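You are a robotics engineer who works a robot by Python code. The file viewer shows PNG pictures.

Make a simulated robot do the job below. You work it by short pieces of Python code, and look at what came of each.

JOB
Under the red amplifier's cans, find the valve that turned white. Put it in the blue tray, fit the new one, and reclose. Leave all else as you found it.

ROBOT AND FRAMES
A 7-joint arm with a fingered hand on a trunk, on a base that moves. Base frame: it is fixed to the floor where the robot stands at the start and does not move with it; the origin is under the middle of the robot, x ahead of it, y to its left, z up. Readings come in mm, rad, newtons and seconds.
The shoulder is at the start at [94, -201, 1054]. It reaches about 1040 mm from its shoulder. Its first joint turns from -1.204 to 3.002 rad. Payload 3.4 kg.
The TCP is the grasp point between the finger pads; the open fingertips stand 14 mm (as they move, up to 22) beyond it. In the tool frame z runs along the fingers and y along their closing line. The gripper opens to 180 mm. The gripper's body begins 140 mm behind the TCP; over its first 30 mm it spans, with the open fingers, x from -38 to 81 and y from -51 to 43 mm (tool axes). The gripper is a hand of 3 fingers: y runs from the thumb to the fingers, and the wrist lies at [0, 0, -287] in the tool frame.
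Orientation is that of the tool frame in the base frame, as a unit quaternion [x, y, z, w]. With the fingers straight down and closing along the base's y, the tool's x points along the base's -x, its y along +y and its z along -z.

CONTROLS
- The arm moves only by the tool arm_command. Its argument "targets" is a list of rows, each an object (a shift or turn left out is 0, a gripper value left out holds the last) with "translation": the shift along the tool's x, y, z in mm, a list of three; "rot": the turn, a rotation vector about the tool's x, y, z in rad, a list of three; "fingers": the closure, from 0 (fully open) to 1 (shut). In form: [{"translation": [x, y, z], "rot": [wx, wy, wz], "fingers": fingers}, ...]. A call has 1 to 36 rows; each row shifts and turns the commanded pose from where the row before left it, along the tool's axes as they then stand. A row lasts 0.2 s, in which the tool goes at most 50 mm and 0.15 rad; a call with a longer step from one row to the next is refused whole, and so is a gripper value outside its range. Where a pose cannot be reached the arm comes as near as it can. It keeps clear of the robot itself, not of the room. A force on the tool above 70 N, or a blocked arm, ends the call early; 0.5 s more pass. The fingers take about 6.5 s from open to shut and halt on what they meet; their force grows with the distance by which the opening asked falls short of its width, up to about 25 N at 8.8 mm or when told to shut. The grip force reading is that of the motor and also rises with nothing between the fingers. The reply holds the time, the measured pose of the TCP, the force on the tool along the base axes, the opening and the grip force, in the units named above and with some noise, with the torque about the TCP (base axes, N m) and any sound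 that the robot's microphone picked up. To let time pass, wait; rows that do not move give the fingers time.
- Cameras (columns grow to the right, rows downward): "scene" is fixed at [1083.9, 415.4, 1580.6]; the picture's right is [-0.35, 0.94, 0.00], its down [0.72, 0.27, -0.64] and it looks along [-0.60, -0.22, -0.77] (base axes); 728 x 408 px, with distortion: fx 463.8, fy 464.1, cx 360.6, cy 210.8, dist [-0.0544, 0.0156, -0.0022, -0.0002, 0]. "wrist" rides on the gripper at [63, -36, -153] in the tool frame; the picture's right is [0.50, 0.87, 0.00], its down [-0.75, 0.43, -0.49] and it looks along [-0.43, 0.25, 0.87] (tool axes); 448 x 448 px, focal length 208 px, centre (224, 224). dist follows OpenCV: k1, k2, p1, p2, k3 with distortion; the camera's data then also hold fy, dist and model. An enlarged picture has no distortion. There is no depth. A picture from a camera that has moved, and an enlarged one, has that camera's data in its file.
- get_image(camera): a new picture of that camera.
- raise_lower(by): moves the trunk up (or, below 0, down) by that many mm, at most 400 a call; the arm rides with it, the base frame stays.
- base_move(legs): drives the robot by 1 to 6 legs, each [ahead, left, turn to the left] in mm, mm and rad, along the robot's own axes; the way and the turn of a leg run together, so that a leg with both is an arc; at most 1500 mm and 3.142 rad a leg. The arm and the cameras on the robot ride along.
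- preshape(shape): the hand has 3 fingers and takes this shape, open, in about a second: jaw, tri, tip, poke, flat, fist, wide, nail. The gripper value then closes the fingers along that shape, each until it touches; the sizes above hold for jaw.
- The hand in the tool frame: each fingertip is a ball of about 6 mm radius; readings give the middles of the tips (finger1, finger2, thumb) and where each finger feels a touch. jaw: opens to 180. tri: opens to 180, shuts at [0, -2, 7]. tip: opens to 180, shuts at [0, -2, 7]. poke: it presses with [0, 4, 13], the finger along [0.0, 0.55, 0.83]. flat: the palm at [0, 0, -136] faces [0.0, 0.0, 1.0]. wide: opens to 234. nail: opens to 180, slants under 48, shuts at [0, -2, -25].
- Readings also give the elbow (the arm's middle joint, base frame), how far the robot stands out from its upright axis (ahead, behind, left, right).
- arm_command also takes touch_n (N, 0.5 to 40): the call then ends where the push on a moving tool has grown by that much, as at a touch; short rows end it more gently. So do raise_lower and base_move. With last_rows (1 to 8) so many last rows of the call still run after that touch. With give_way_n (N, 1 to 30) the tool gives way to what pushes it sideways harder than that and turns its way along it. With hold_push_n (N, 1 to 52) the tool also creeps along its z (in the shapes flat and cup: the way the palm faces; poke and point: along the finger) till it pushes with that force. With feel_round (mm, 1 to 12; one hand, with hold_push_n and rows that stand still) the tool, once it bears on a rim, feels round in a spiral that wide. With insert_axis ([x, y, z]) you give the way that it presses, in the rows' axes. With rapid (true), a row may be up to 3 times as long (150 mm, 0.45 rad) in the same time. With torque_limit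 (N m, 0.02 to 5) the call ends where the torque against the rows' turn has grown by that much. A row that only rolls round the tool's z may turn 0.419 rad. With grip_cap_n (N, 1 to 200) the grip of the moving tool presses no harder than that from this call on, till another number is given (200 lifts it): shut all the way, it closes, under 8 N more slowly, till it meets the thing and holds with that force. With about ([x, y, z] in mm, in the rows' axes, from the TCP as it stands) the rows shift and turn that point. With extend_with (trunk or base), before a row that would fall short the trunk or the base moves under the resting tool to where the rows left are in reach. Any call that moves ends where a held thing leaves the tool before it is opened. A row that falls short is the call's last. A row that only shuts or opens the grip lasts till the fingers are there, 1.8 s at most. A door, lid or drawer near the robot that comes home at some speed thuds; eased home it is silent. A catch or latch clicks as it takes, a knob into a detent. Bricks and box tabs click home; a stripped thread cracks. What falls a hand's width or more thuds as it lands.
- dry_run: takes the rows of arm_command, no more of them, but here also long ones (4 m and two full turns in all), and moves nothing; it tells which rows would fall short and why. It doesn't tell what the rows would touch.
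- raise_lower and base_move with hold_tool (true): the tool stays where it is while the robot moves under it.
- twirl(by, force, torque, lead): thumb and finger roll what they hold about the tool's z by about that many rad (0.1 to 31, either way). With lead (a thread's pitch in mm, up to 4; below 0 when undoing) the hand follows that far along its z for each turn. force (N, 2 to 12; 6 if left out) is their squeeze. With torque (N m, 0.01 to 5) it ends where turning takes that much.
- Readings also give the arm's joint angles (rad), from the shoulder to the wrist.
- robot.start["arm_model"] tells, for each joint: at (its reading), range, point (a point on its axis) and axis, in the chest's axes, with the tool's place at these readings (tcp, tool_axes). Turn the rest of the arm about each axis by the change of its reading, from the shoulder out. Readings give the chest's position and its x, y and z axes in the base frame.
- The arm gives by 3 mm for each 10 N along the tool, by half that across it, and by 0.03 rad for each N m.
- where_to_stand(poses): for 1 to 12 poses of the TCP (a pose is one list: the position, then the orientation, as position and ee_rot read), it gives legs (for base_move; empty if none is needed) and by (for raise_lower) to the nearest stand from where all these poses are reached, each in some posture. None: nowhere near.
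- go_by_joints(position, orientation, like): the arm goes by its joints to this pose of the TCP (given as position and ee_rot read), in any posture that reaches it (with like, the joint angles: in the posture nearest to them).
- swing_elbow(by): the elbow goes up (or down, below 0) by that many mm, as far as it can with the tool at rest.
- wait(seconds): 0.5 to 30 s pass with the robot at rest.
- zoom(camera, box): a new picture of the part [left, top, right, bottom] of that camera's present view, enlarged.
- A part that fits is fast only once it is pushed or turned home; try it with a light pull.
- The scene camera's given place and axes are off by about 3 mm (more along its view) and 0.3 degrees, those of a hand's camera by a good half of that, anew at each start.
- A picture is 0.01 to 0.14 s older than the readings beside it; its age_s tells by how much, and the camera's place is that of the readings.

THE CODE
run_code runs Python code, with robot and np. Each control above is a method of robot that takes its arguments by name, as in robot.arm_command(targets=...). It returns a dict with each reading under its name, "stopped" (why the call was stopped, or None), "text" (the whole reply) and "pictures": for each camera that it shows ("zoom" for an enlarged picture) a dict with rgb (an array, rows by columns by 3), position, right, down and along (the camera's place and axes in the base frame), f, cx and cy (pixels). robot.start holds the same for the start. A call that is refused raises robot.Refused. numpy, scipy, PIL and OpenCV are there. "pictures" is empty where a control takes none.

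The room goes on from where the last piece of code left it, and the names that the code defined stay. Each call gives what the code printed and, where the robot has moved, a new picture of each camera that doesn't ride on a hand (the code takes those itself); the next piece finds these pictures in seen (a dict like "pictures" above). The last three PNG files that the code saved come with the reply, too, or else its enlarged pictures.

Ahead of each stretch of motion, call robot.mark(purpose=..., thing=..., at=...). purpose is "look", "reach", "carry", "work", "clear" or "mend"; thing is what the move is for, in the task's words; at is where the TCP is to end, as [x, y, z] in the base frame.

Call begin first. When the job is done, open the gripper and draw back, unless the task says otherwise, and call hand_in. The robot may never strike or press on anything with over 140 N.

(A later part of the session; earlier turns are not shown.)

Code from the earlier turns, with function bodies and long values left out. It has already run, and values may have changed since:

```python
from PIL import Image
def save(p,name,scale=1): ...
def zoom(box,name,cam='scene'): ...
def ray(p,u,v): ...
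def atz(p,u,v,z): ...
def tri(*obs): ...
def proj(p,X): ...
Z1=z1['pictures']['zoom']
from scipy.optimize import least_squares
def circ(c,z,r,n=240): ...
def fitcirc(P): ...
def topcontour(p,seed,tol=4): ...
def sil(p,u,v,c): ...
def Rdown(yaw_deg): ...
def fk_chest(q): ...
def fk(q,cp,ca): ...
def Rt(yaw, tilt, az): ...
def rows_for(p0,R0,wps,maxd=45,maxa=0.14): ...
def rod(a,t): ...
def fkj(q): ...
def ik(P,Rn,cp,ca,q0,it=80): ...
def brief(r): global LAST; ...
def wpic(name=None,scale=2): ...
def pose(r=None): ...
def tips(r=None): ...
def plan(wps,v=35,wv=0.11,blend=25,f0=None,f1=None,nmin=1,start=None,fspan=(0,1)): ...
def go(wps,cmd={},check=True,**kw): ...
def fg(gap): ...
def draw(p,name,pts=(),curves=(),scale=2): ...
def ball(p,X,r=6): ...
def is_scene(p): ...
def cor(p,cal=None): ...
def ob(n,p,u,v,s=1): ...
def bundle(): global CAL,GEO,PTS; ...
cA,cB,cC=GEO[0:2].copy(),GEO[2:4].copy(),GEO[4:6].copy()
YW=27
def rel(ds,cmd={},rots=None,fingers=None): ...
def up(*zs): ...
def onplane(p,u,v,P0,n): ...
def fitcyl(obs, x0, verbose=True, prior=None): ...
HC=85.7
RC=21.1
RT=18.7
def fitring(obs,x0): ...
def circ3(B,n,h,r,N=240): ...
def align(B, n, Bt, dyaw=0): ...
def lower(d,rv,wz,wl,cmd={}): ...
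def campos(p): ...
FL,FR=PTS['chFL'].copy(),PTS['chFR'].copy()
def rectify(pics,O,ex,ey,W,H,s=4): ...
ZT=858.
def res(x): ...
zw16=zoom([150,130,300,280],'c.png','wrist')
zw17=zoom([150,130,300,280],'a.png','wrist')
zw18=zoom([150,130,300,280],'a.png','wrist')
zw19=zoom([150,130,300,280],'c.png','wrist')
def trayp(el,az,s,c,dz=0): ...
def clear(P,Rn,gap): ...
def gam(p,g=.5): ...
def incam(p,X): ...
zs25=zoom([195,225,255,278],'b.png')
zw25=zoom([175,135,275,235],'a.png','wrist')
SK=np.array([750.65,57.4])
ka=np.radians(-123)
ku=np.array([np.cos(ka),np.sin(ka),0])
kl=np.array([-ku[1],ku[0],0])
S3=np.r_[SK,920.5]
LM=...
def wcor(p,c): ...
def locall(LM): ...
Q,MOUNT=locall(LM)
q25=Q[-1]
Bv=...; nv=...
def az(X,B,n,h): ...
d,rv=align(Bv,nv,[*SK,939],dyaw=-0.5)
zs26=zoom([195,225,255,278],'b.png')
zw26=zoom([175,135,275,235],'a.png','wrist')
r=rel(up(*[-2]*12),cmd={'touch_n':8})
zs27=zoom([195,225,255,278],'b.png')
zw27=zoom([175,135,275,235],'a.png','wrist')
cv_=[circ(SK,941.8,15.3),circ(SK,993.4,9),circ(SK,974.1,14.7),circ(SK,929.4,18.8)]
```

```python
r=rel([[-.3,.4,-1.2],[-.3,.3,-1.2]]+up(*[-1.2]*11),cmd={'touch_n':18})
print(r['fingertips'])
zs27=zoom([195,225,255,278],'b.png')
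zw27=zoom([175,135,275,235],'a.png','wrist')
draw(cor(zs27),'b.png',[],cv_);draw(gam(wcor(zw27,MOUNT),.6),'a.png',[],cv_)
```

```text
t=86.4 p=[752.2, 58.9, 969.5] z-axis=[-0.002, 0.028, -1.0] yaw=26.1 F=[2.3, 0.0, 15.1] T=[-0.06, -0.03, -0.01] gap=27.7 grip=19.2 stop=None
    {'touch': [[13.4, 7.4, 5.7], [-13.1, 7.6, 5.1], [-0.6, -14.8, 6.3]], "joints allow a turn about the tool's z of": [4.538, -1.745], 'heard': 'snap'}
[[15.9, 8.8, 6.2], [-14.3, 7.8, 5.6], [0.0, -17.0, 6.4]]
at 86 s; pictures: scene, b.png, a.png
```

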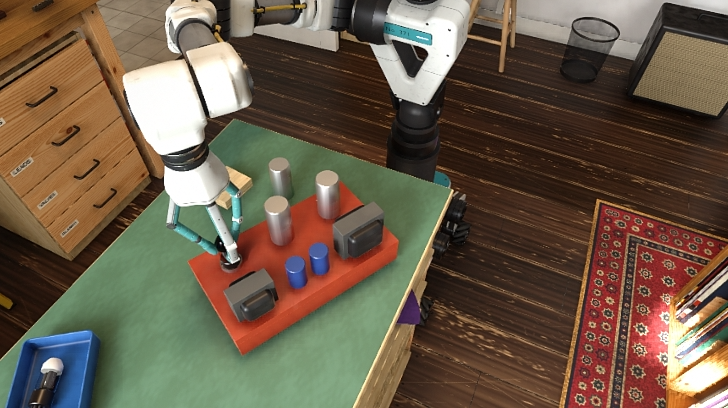

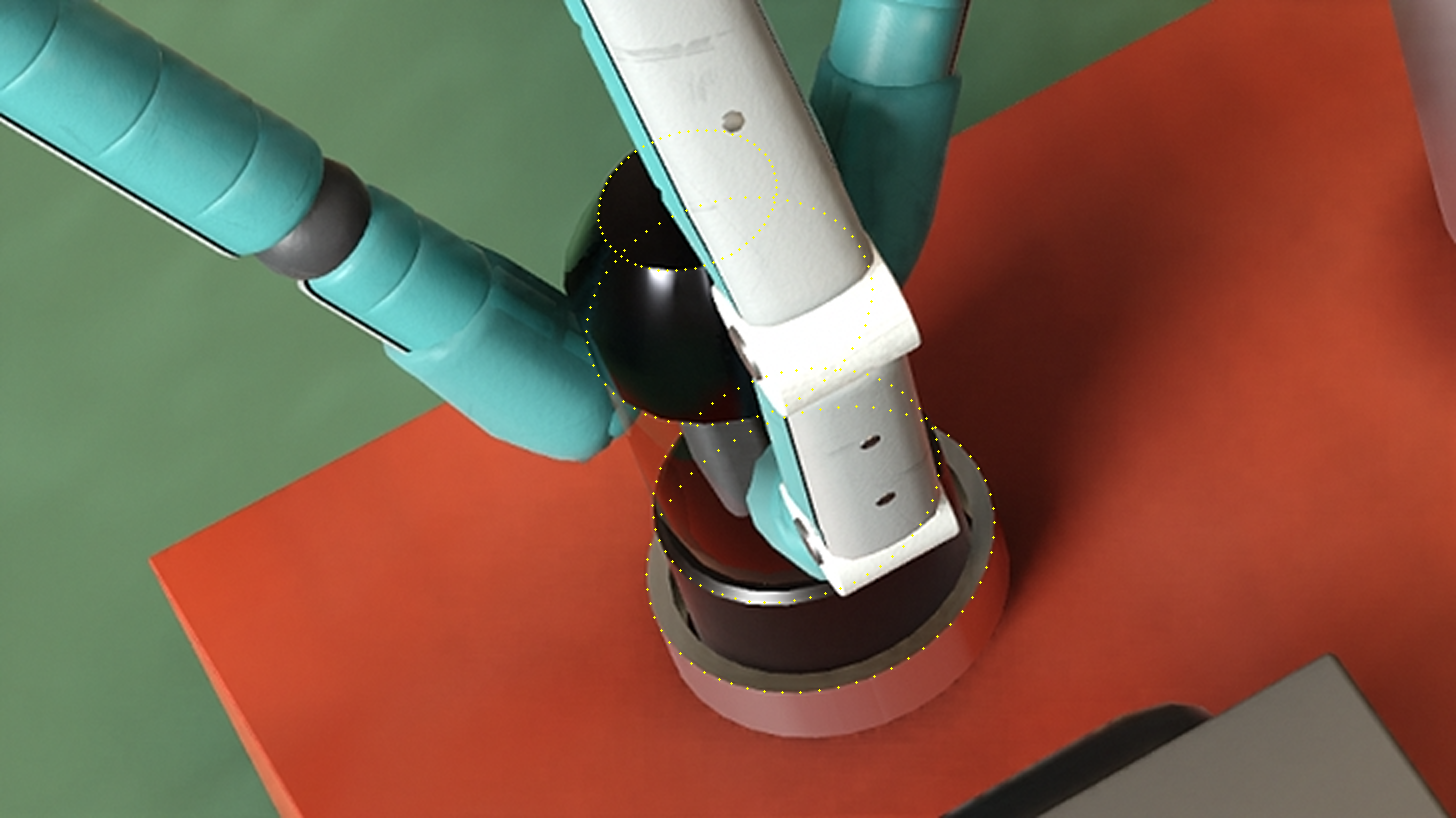

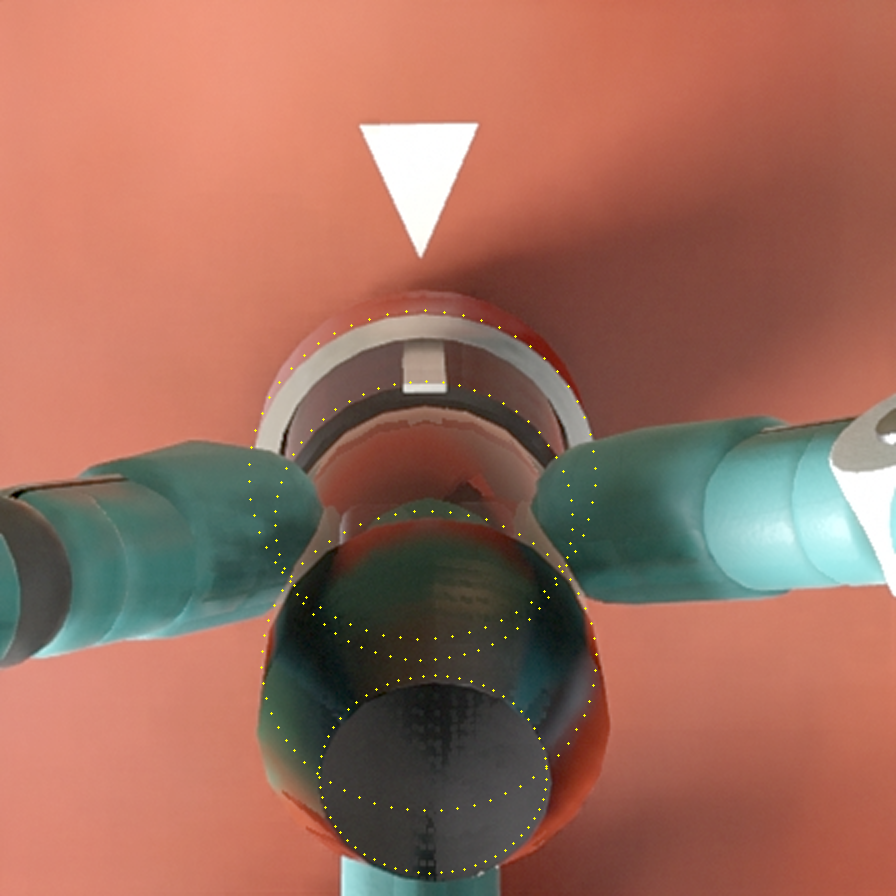

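```python
robot.mark(purpose='work',thing='new valve',at=[752.2,58,971])
r=rel(up(1.5,1.5,1.5,1,0,0))
fz=r['mean force'][2]
k=max((15.1-fz)/5.5,1.5);dzp=min((fz+2.5)/k,5);print(k,dzp)
if 'heard' not in r and dzp>0.2:
    r=rel(up(dzp/3,dzp/3,dzp/3,0,0,0))
```

```text
t=87.7 p=[751.9, 57.1, 969.3] z-axis=[-0.007, 0.029, -1.0] yaw=26.0 F=[1.1, 1.8, 7.8] T=[-0.05, -0.02, 0.03] gap=27.6 grip=19.2 stop=None
    {'mean force': [1.25, 0.77, 7.99], 'touch': [[13.5, 6.3, 5.6], [-12.1, 6.6, 5.5], [-0.2, -13.8, 5.9]], "joints allow a turn about the tool's z of": [4.538, -1.745]}
1.5 5
t=89.0 p=[752.1, 57.0, 969.8] z-axis=[-0.011, 0.028, -1.0] yaw=26.0 F=[1.2, 2.0, 0.3] T=[-0.02, -0.01, -0.05] gap=27.6 grip=19.0 stop=None
    {'mean force': [0.38, 1.87, 0.8], 'touch': [[13.0, 6.3, 6.2], [-11.5, 7.9, 6.3], [-0.3, -13.7, 6.5]], "joints allow a turn about the tool's z of": [4.538, -1.745]}
at 89 s; pictures: scene
```

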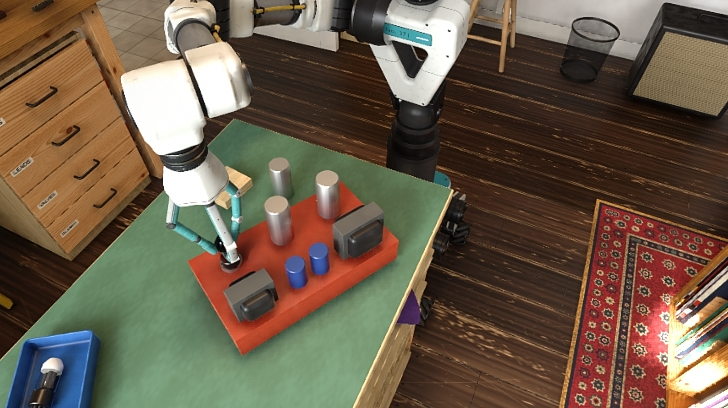

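```python
r=rel(up(.7,.7,.6,0,0,0))
if 'heard' not in r and r['mean force'][2]<-1:
    robot.mark(purpose='clear',thing='new valve',at=[752,57,970.5])
    r=brief(robot.arm_command(targets=[{'fingers':fg(50)}]))
zs27=zoom([195,225,255,278],'b.png')
draw(cor(zs27),'b.png',[],cv_)
zs28=zoom([250,145,310,210],'c.png')
ct=topcontour(zs28,(360,120))[::10]+.5
cP,rad=fitcirc([atz(cor(zs28),u,v,ZT+HC) for u,v in ct]);print(cP,rad)
q=wcor(zw16,MOUNT);print(fitcirc([atz(q,u/2,v/2,ZT+HC) for u,v in [(425,421),(262,560),(586,563),(425,704)]]))
```

```text
t=90.3 p=[752.4, 56.8, 970.0] z-axis=[-0.011, 0.028, -1.0] yaw=26.0 F=[0.3, 0.9, -5.2] T=[-0.02, -0.03, -0.02] gap=27.6 grip=19.2 stop=None
    {'mean force': [0.37, 0.77, -4.36], 'touch': [[12.5, 6.8, 6.5], [-12.3, 7.4, 6.2], [0.2, -13.9, 6.3]], "joints allow a turn about the tool's z of": [4.538, -1.745]}
t=92.3 p=[751.9, 57.0, 970.2] z-axis=[-0.01, 0.033, -0.999] yaw=26.0 F=[0.2, -0.7, 0.0] T=[0.0, 0.04, -0.05] gap=49.3 grip=0.0 stop=None
    {'mean force': [0.3, -0.18, -1.17], "joints allow a turn about the tool's z of": [4.538, -1.745]}
[527.92  36.46] 18.802297850407694
(array([530.63,  39.46]), np.float64(19.118763356919867))
at 92 s; pictures: scene, b.png, c.png
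```

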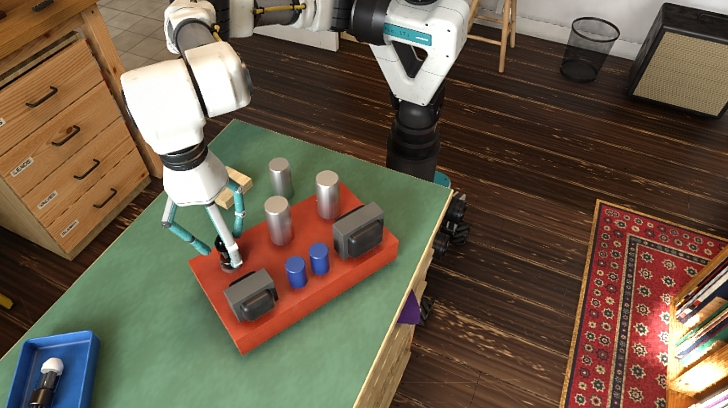

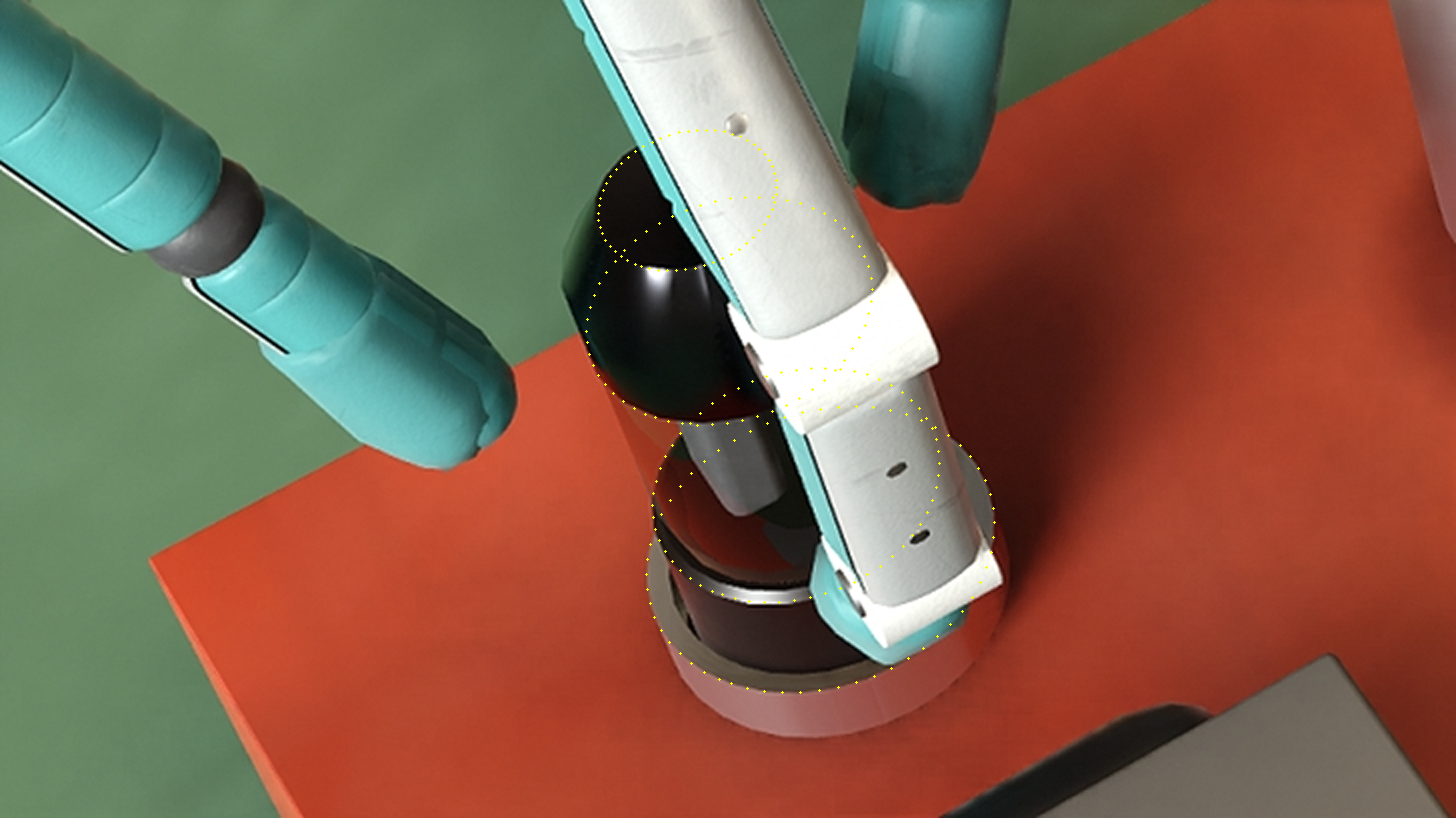

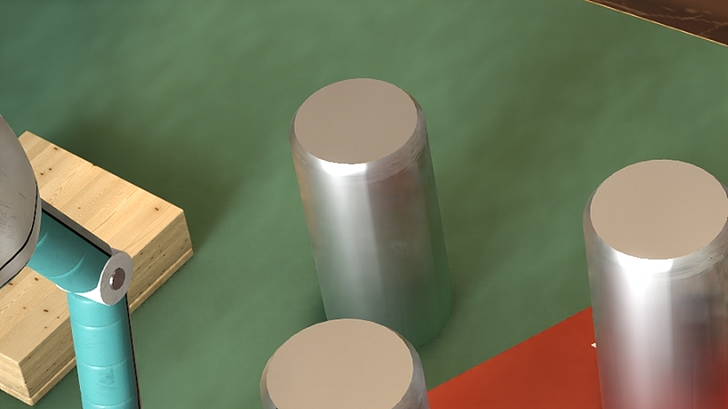

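```python
robot.mark(purpose='reach',thing='last can',at=[530.2,38.5,918])
r=go([([751.5,56.5,1042],Rdown(YW)),([600,35,1042],Rdown(YW)),([530.2,38.5,992],Rdown(YW)),([530.2,38.5,918],Rdown(YW))],v=25,blend=18,f0=fg(50),f1=fg(64),fspan=(.25,.35))
zw29=zoom([150,130,300,280],'a.png','wrist');save(zw29,'a.png',2)
```

```text
t=96.1 p=[530.7, 37.1, 919.7] z-axis=[0.001, -0.004, -1.0] yaw=27.2 F=[0.3, -0.2, -0.3] T=[-0.01, -0.02, -0.01] gap=63.4 grip=0.0 stop=None
    {"joints allow a turn about the tool's z of": [4.189, -2.269]}
at 96 s; pictures: scene, a.png
```

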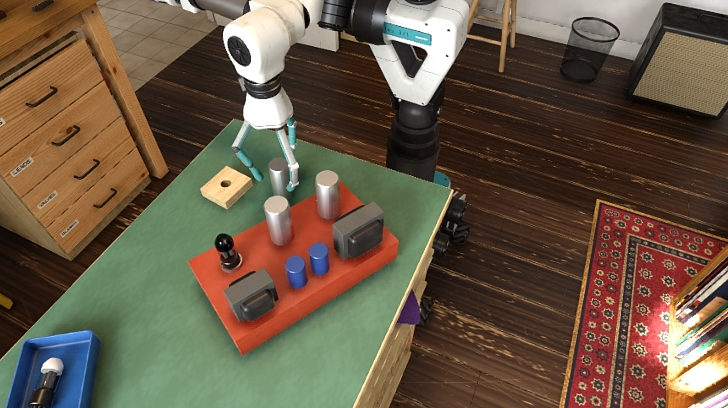

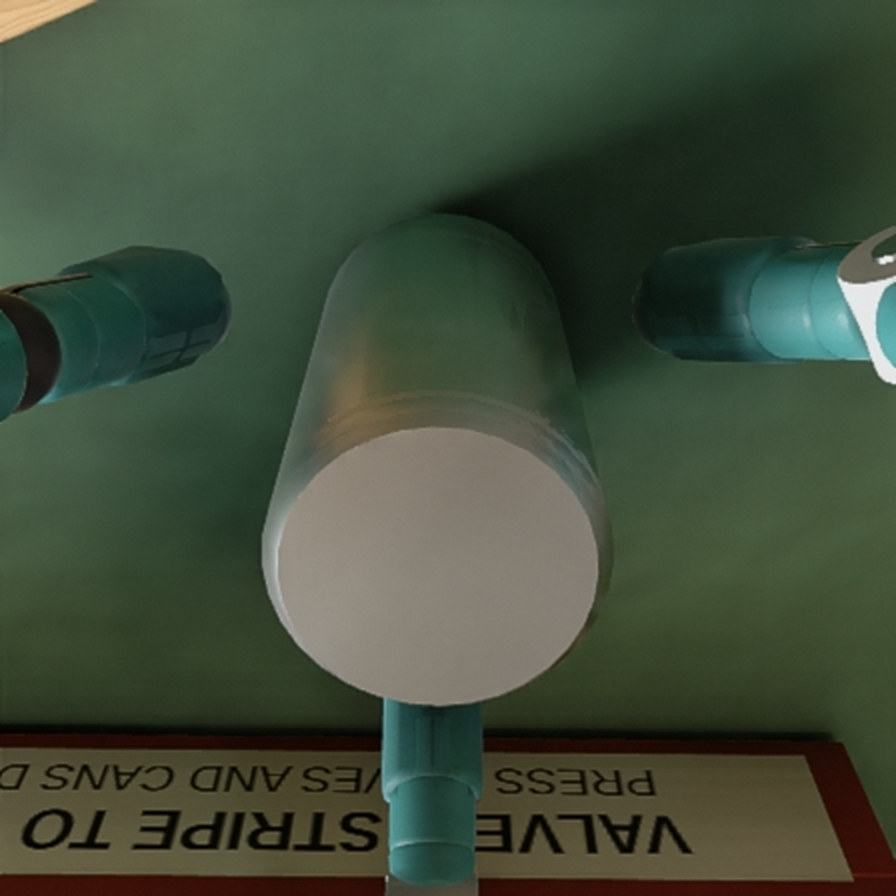

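```python
r=brief(robot.arm_command(targets=[{'fingers':fg(35.5)}]))
assert r['grip_force']>10 and all(t is not None for t in r['touch'])
robot.mark(purpose='carry',thing='last can',at=[751.5,56.5,1070])
p,Rm=pose()
r=go([([p[0],p[1],1030],Rdown(YW)),([595,35,1079],Rdown(YW)),([735,50,1079],Rdown(YW)),([751.5,56.5,1070],Rdown(YW))],v=26,blend=18)
print(r['joint angles'])
zs30=zoom([175,180,265,280],'b.png');save(zs30,'b.png',2)
zw30=zoom([150,130,300,280],'a.png','wrist');save(zw30,'a.png',2)
```

```text
t=97.8 p=[530.8, 37.2, 919.4] z-axis=[0.001, -0.004, -1.0] yaw=27.2 F=[1.0, 0.7, 0.3] T=[-0.02, 0.02, 0.03] gap=40.1 grip=14.0 stop=None
    {'mean force': [0.09, 0.19, 0.26], 'touch': [[17.6, 11.0, 7.2], [-17.2, 11.2, 7.3], [0.5, -20.9, 5.7]], "joints allow a turn about the tool's z of": [4.189, -2.269]}
t=102.1 p=[751.2, 57.2, 1070.5] z-axis=[0.001, -0.004, -1.0] yaw=27.2 F=[0.3, 0.2, -0.7] T=[0.01, -0.03, -0.01] gap=40.0 grip=14.0 stop=None
    {'touch': [[18.1, 10.5, 6.5], [-18.3, 10.5, 6.1], [-0.5, -20.7, 5.9]], "joints allow a turn about the tool's z of": [4.712, -1.571]}
[2.309, 0.11, -1.62, 0.871, 1.943, -1.887, -1.377]
at 102 s; pictures: scene, b.png, a.png
```

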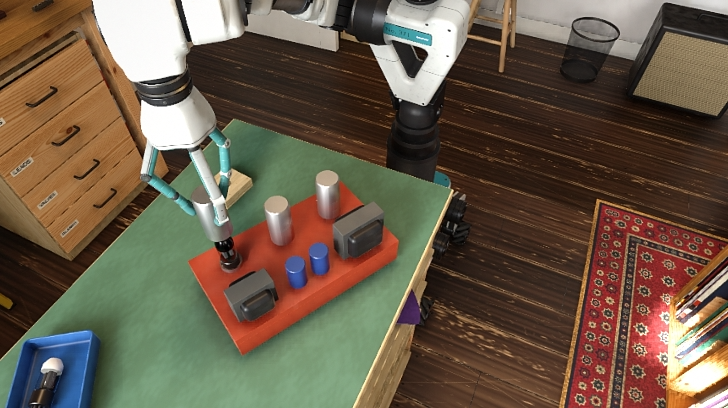

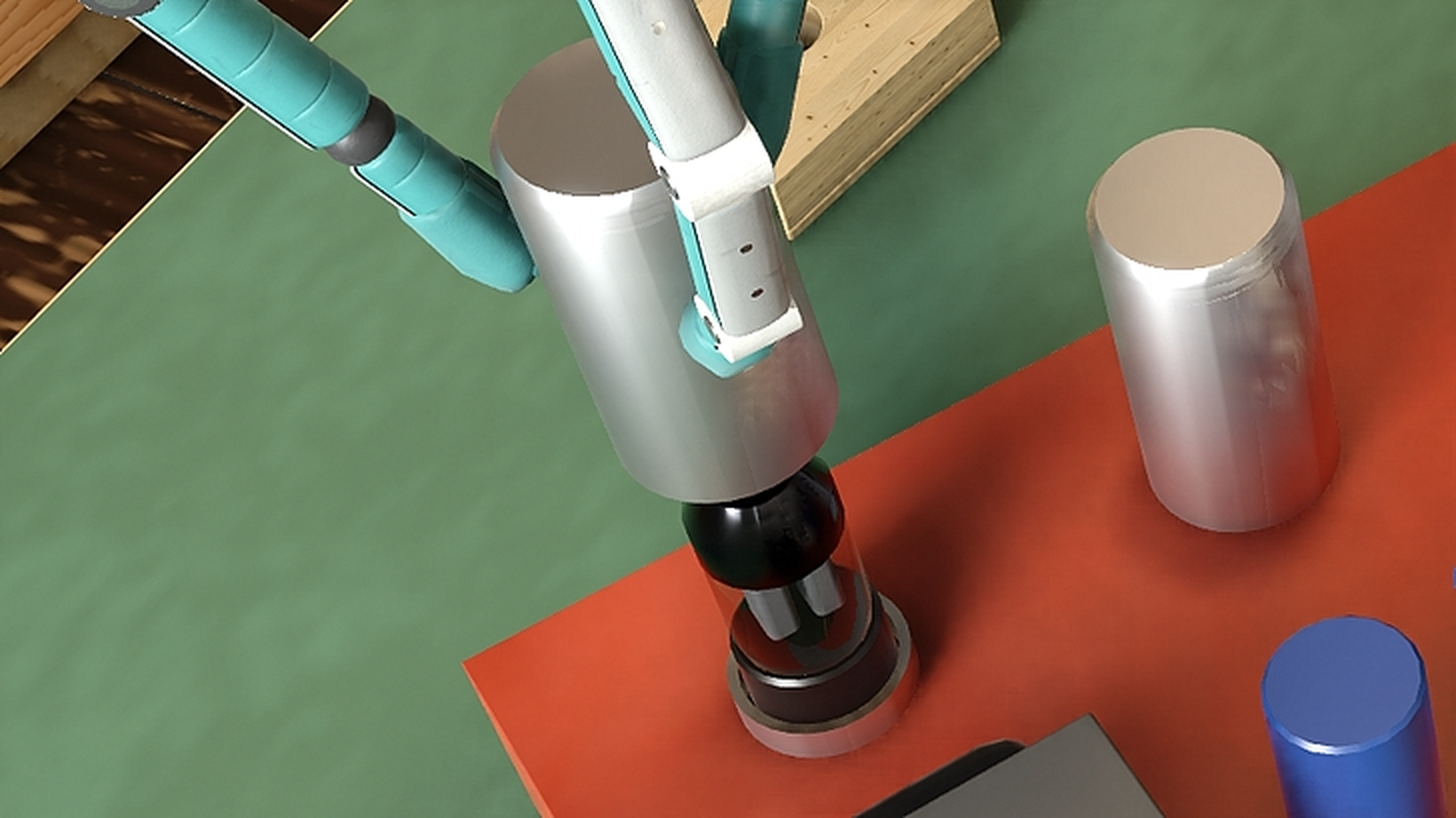

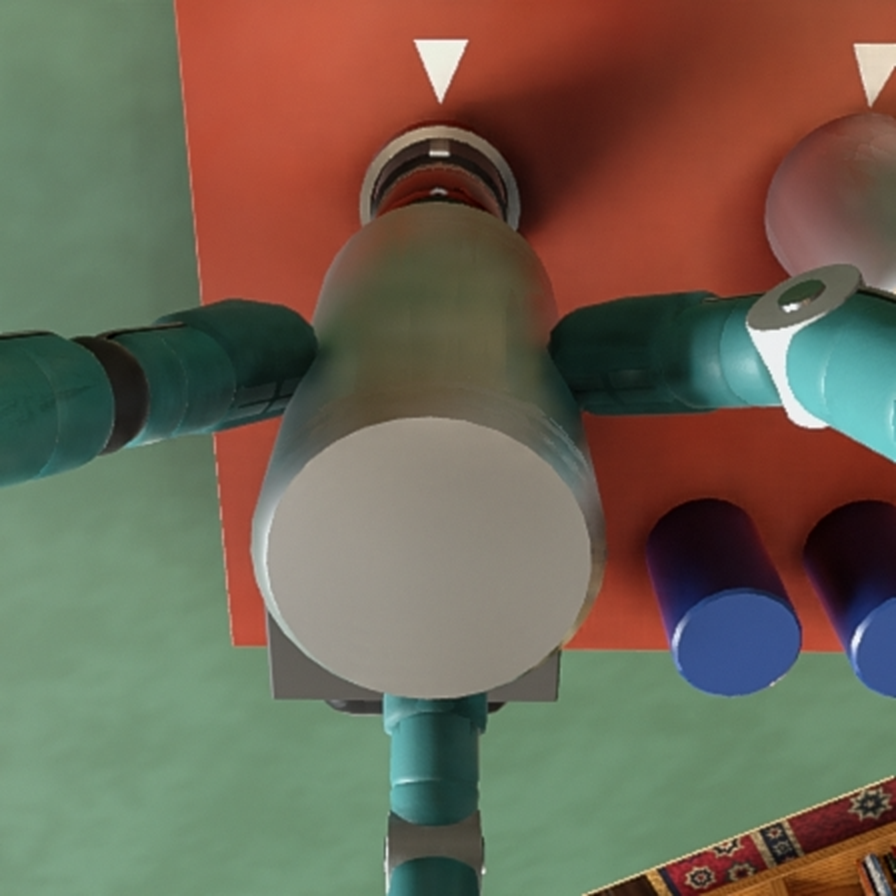

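```python
Q,_=locall(LM+[(zw30,[(413,39),(469,40),(441,104)],[(359,203),(521,205),(440,126),(382,149),(498,150)],None,None,None)]);q30=Q[-1]
Bc,nc=fitcyl([(zs30,'c',HC,RT,[(496,135),(520,178),(580,195),(650,182),(520,82),(580,43)],2),
(zs30,'c',0,RC,[(622,463),(655,493),(705,503),(765,490),(815,452),(837,400)],2),(zs30,'s',0,RC,[(492,165),(555,308),(605,425),(820,335)],2),
(q30,'c',HC,RT,[(430,417),(267,557),(591,558),(430,698),(313,460),(546,460),(315,656),(545,656)],2),
(q30,'c',0,RC,[(436,202),(390,211),(484,211),(348,241),(526,243)],2),(q30,'s',0,RC,[(262,490),(282,420),(599,495),(581,425)],2)],[751,57,1010])
d,rv=align(Bc,nc,[*SK,934]);print(d,np.degrees(rv))
assert np.linalg.norm(d[:2])<5
r=lower(d,rv,[4,8,12,14,14,13,9,5],[1,1,1])
zs31=zoom([195,210,255,280],'b.png');zw31=zoom([150,130,300,280],'a.png','wrist')
cv_=[circ(SK,934,RC),circ(SK,934+HC,RT),circ(SK,929.4,18.8)]
draw(cor(zs31),'b.png',[],cv_);draw(wcor(zw31,MOUNT),'a.png',[S3+22.2*ku],cv_)
```

```text
mount [1.64 1.13 0.32] [ 0.1   0.1  -0.08] [35.91 22.15  6.22] cost 16.177609206664563 112
bottom [ 750.83   57.56 1012.6 ] tilt deg [0.6  0.34] rms 0.22
[ -0.79  -0.5  -78.6 ] [ 0.34 -0.6   0.  ]
t=104.2 p=[749.0, 56.4, 991.0] z-axis=[0.008, -0.0, -1.0] yaw=27.2 F=[0.0, -0.3, -0.8] T=[-0.01, -0.03, -0.01] gap=40.0 grip=13.1 stop=None
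    {'touch': [[17.8, 11.2, 6.8], [-18.3, 11.6, 6.7], [0.4, -20.6, 5.8]], "joints allow a turn about the tool's z of": [4.538, -1.745]}
at 104 s; pictures: scene, b.png, a.png
```

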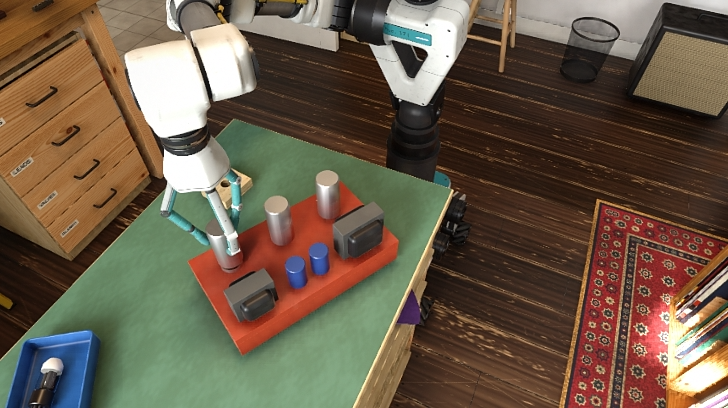

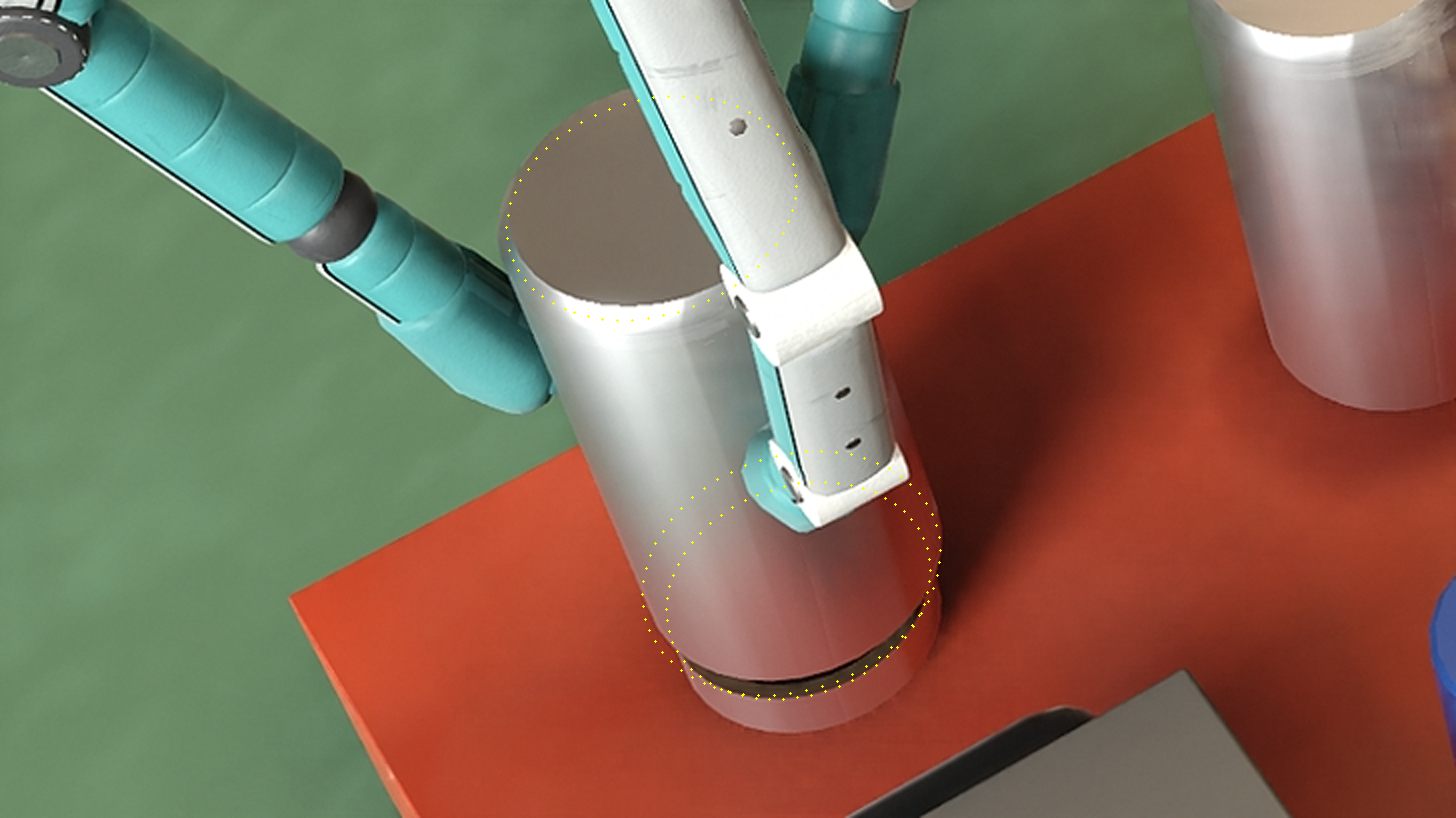

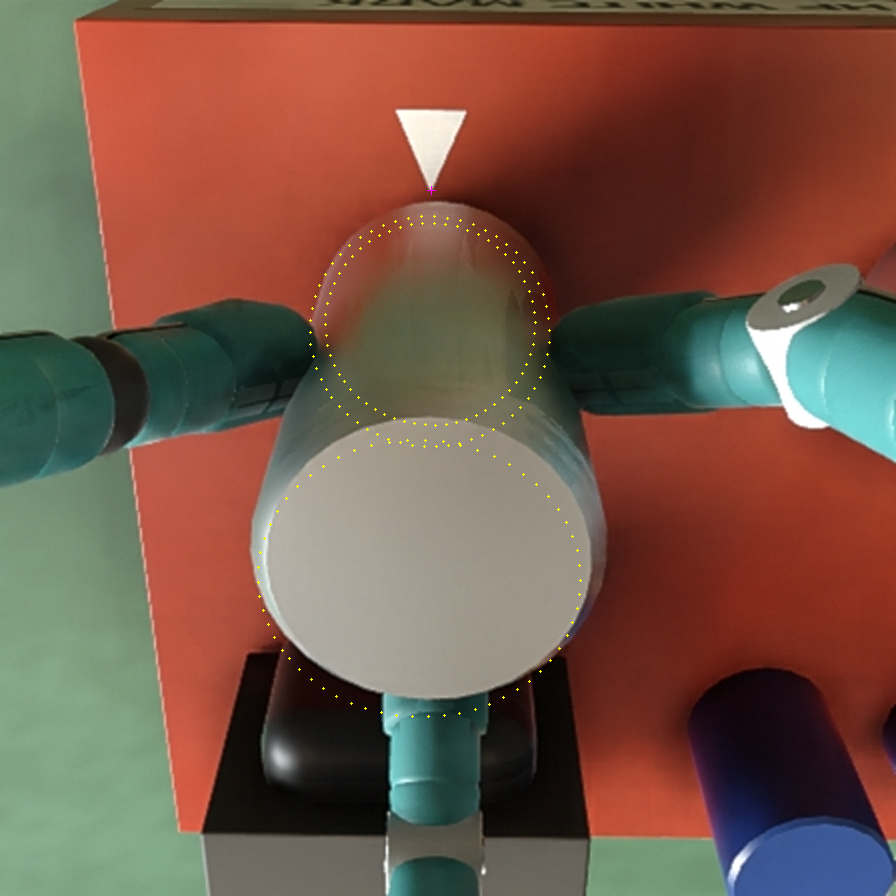

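```python
robot.mark(purpose='work',thing='last can',at=[751,58,977.5])
r=rel([[1.2,1.0,-0.5],[0.9,0.7,-1],[0,0,-1.5]]+up(*[-2.5]*7),cmd={'touch_n':5})
zs8=zoom([195,215,255,280],'b.png')
cv_=[circ(cA,GEO[9],RC),circ(cA,GEO[7],RT)]
draw(cor(zs8),'b.png',[],cv_)
```

```text
t=106.7 p=[752.8, 56.7, 978.9] z-axis=[0.011, -0.002, -1.0] yaw=27.3 F=[0.3, 0.5, 2.5] T=[-0.04, -0.02, 0.03] gap=39.4 grip=14.1 stop=stopped in row 10: the force on the tool changed by as much as was asked; the commanded pose now lies on the row's line, as far along as the tool got
    {'touch': [[17.8, 10.7, 5.8], [-17.7, 11.7, 6.1], [-0.3, -20.9, 6.2]], "joints allow a turn about the tool's z of": [4.538, -1.745], 'heard': 'snap', 'stopped in row 10': "the force on the tool changed by as much as was asked; the commanded pose now lies on the row's line, as far along as the tool got"}
at 107 s; pictures: scene, b.png
```

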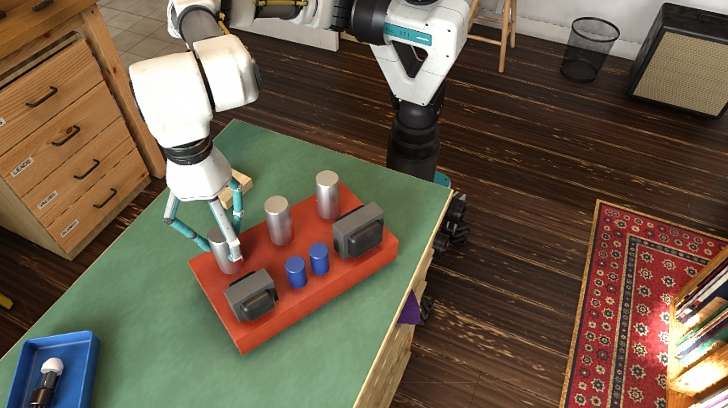

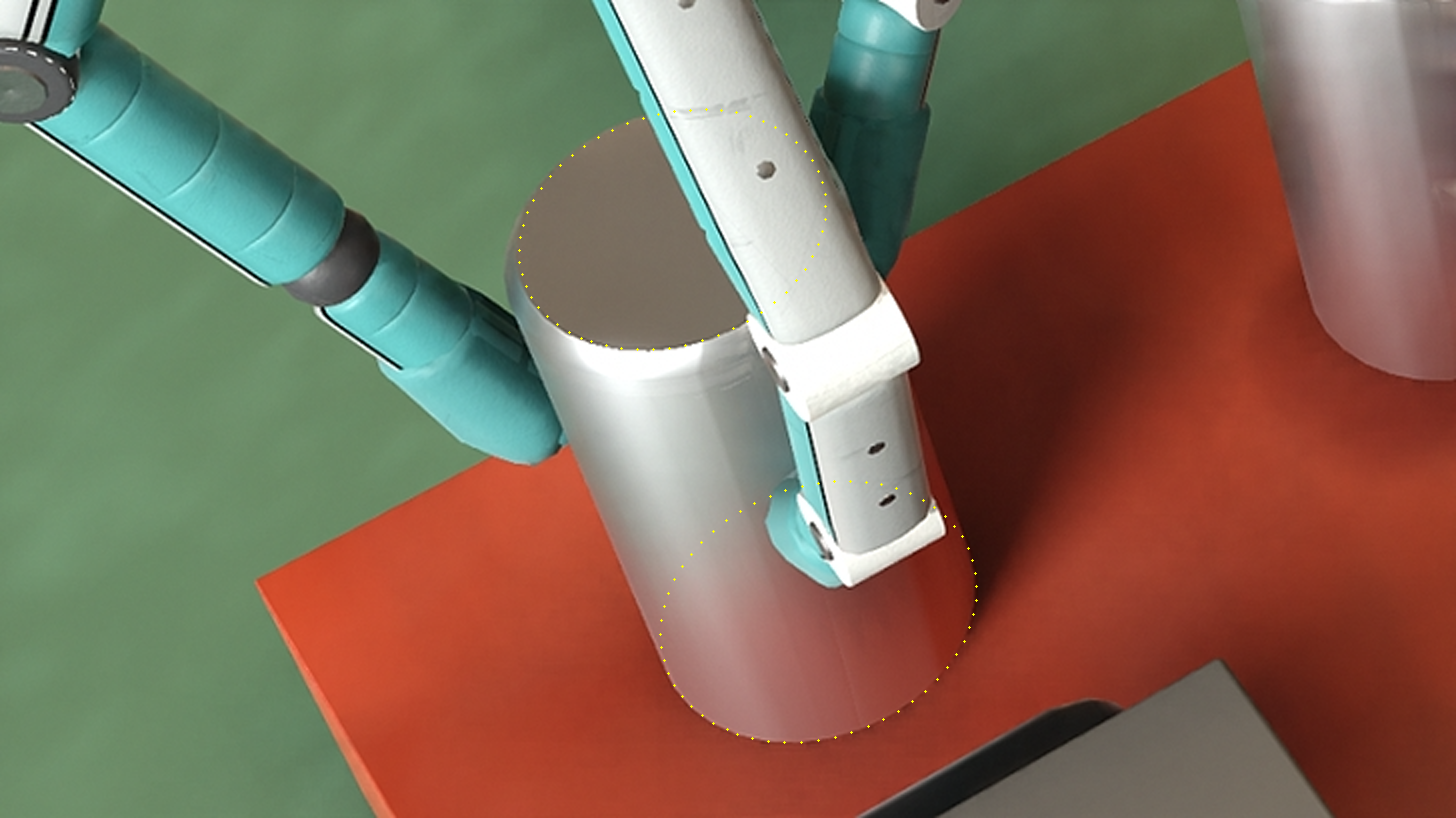

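```python
robot.mark(purpose='work',thing='last can',at=[752.5,56.7,980])
r=rel(up(.6,.6,.5,0,0,0))
if 'heard' not in r:
    robot.mark(purpose='clear',thing='last can',at=[560,-50,1075])
    r=brief(robot.arm_command(targets=[{'fingers':fg(63)}]))
    if 'heard' not in r:
        r=go([([751.5,56.5,1055],Rdown(YW)),([560,-50,1075],Rdown(YW))],v=20,blend=15,f0=fg(63),f1=fg(130),fspan=(.22,.3))
zf1=zoom([170,150,420,360],'a.png')
draw(cor(zf1),'a.png',[],[circ(c,z,rr) for c in (cA,cB,cC) for z,rr in((GEO[7],RT),(GEO[9],RC))])
zf2=zoom([0,315,130,408],'b.png');save(zf2,'b.png',2)
Image.fromarray(np.clip(np.abs(zf1['rgb'].astype(int)-Z1['rgb'].astype(int))*3,0,255).astype(np.uint8)).save('c.png')
```

```text
t=108.1 p=[752.9, 57.1, 979.4] z-axis=[0.009, -0.002, -1.0] yaw=27.3 F=[-0.9, -1.5, -1.0] T=[-0.08, -0.01, 0.05] gap=39.5 grip=10.7 stop=None
    {'mean force': [-1.14, -1.56, -1.03], 'touch': [[18.2, 11.2, 7.0], [-17.3, 10.7, 7.0], [-0.4, -20.5, 7.4]], "joints allow a turn about the tool's z of": [4.538, -1.745]}
t=109.5 p=[751.7, 58.5, 979.7] z-axis=[0.01, 0.002, -1.0] yaw=27.3 F=[-0.4, 0.8, 0.7] T=[0.0, 0.02, -0.02] gap=63.6 grip=0.1 stop=None
    {'mean force': [-0.63, -0.64, -0.45], "joints allow a turn about the tool's z of": [4.538, -1.745]}
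t=114.1 p=[560.6, -49.8, 1073.4] z-axis=[-0.002, -0.0, -1.0] yaw=26.6 F=[0.6, -0.2, -0.5] T=[0.0, -0.02, 0.0] gap=131.9 grip=0.0 stop=None
    {"joints allow a turn about the tool's z of": [4.363, -1.92]}
at 114 s; pictures: scene, a.png, b.png, c.png
```

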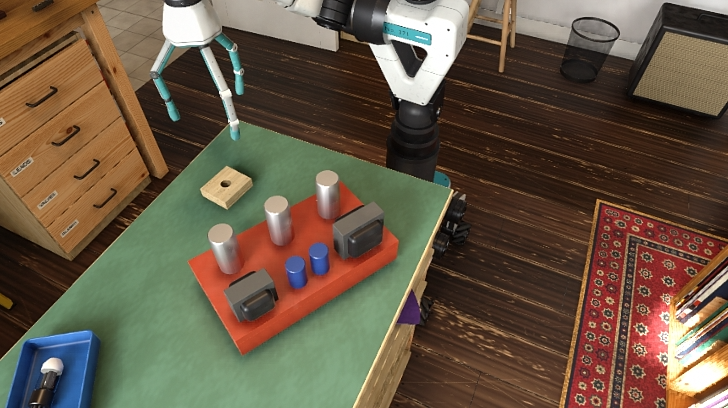

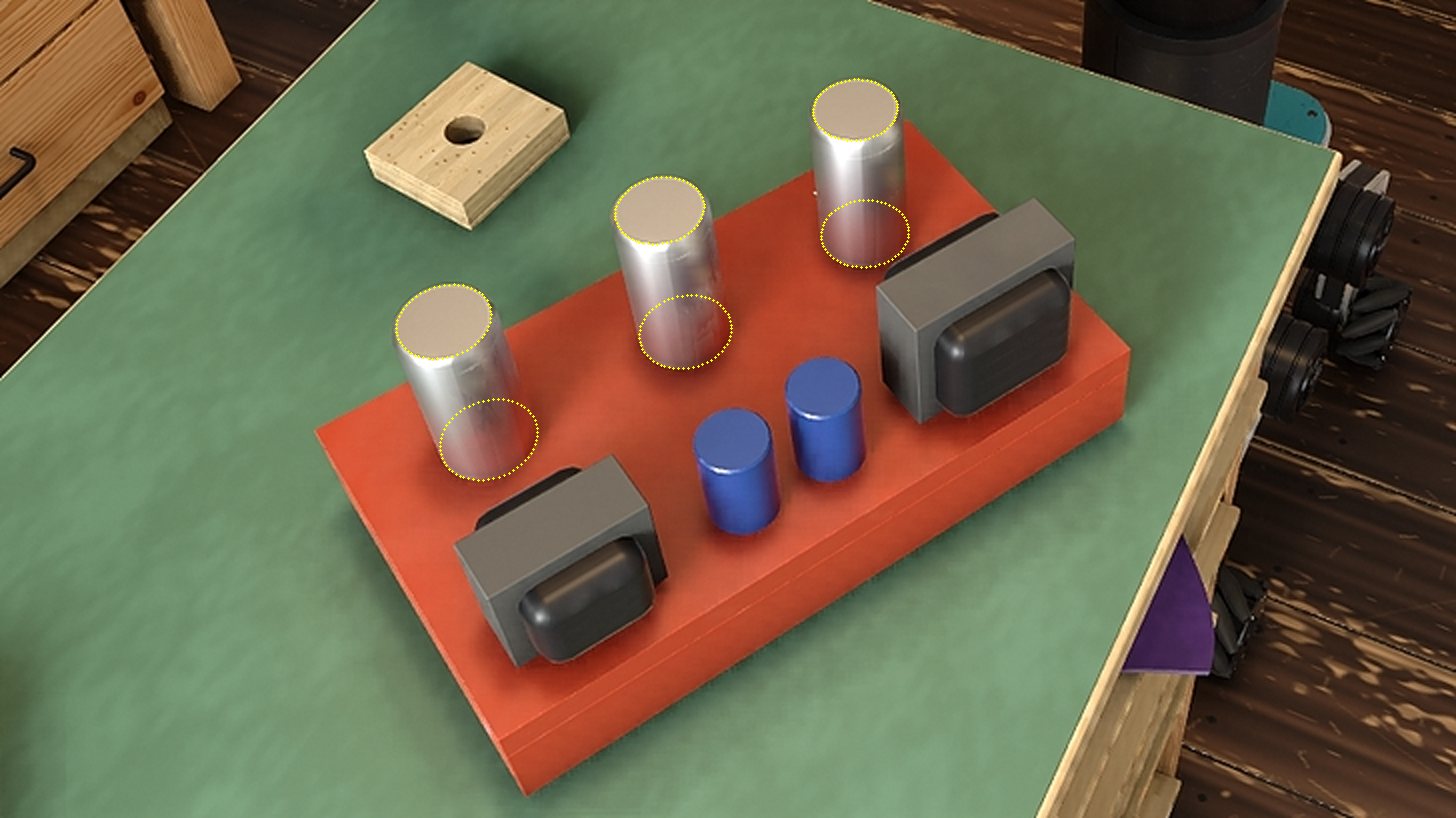

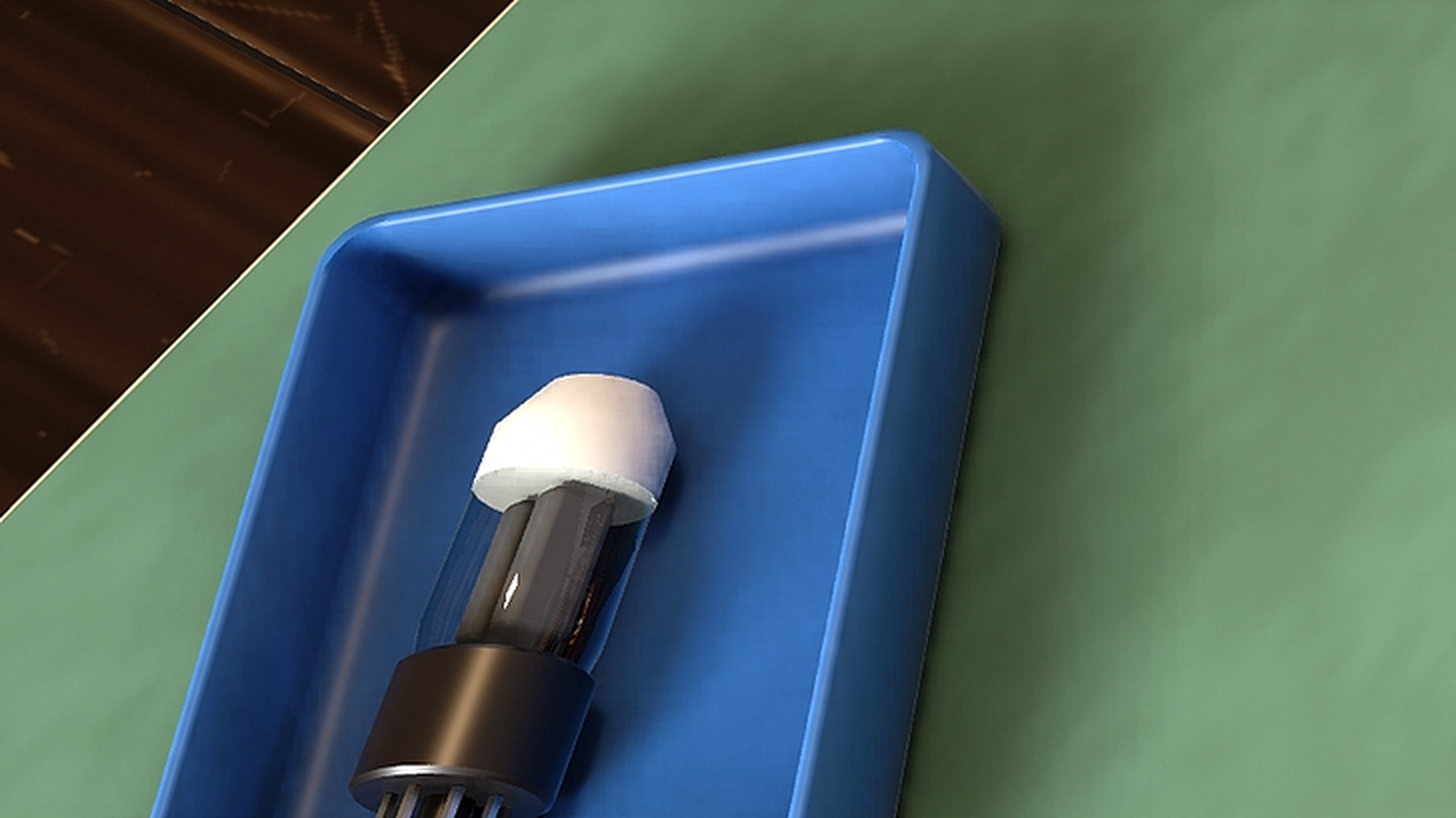

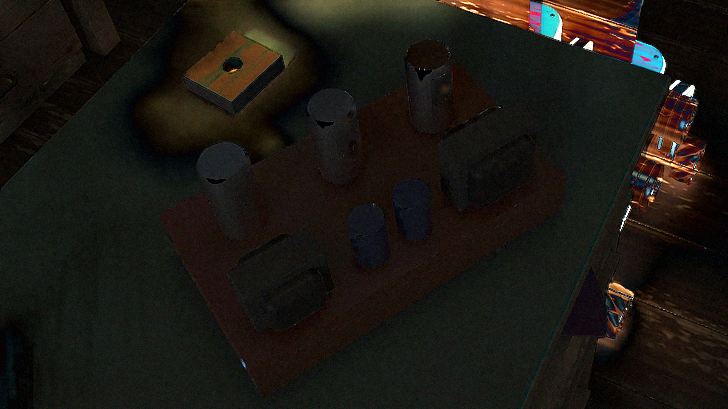

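Request:
hand_in()

```text
Handed in.
```

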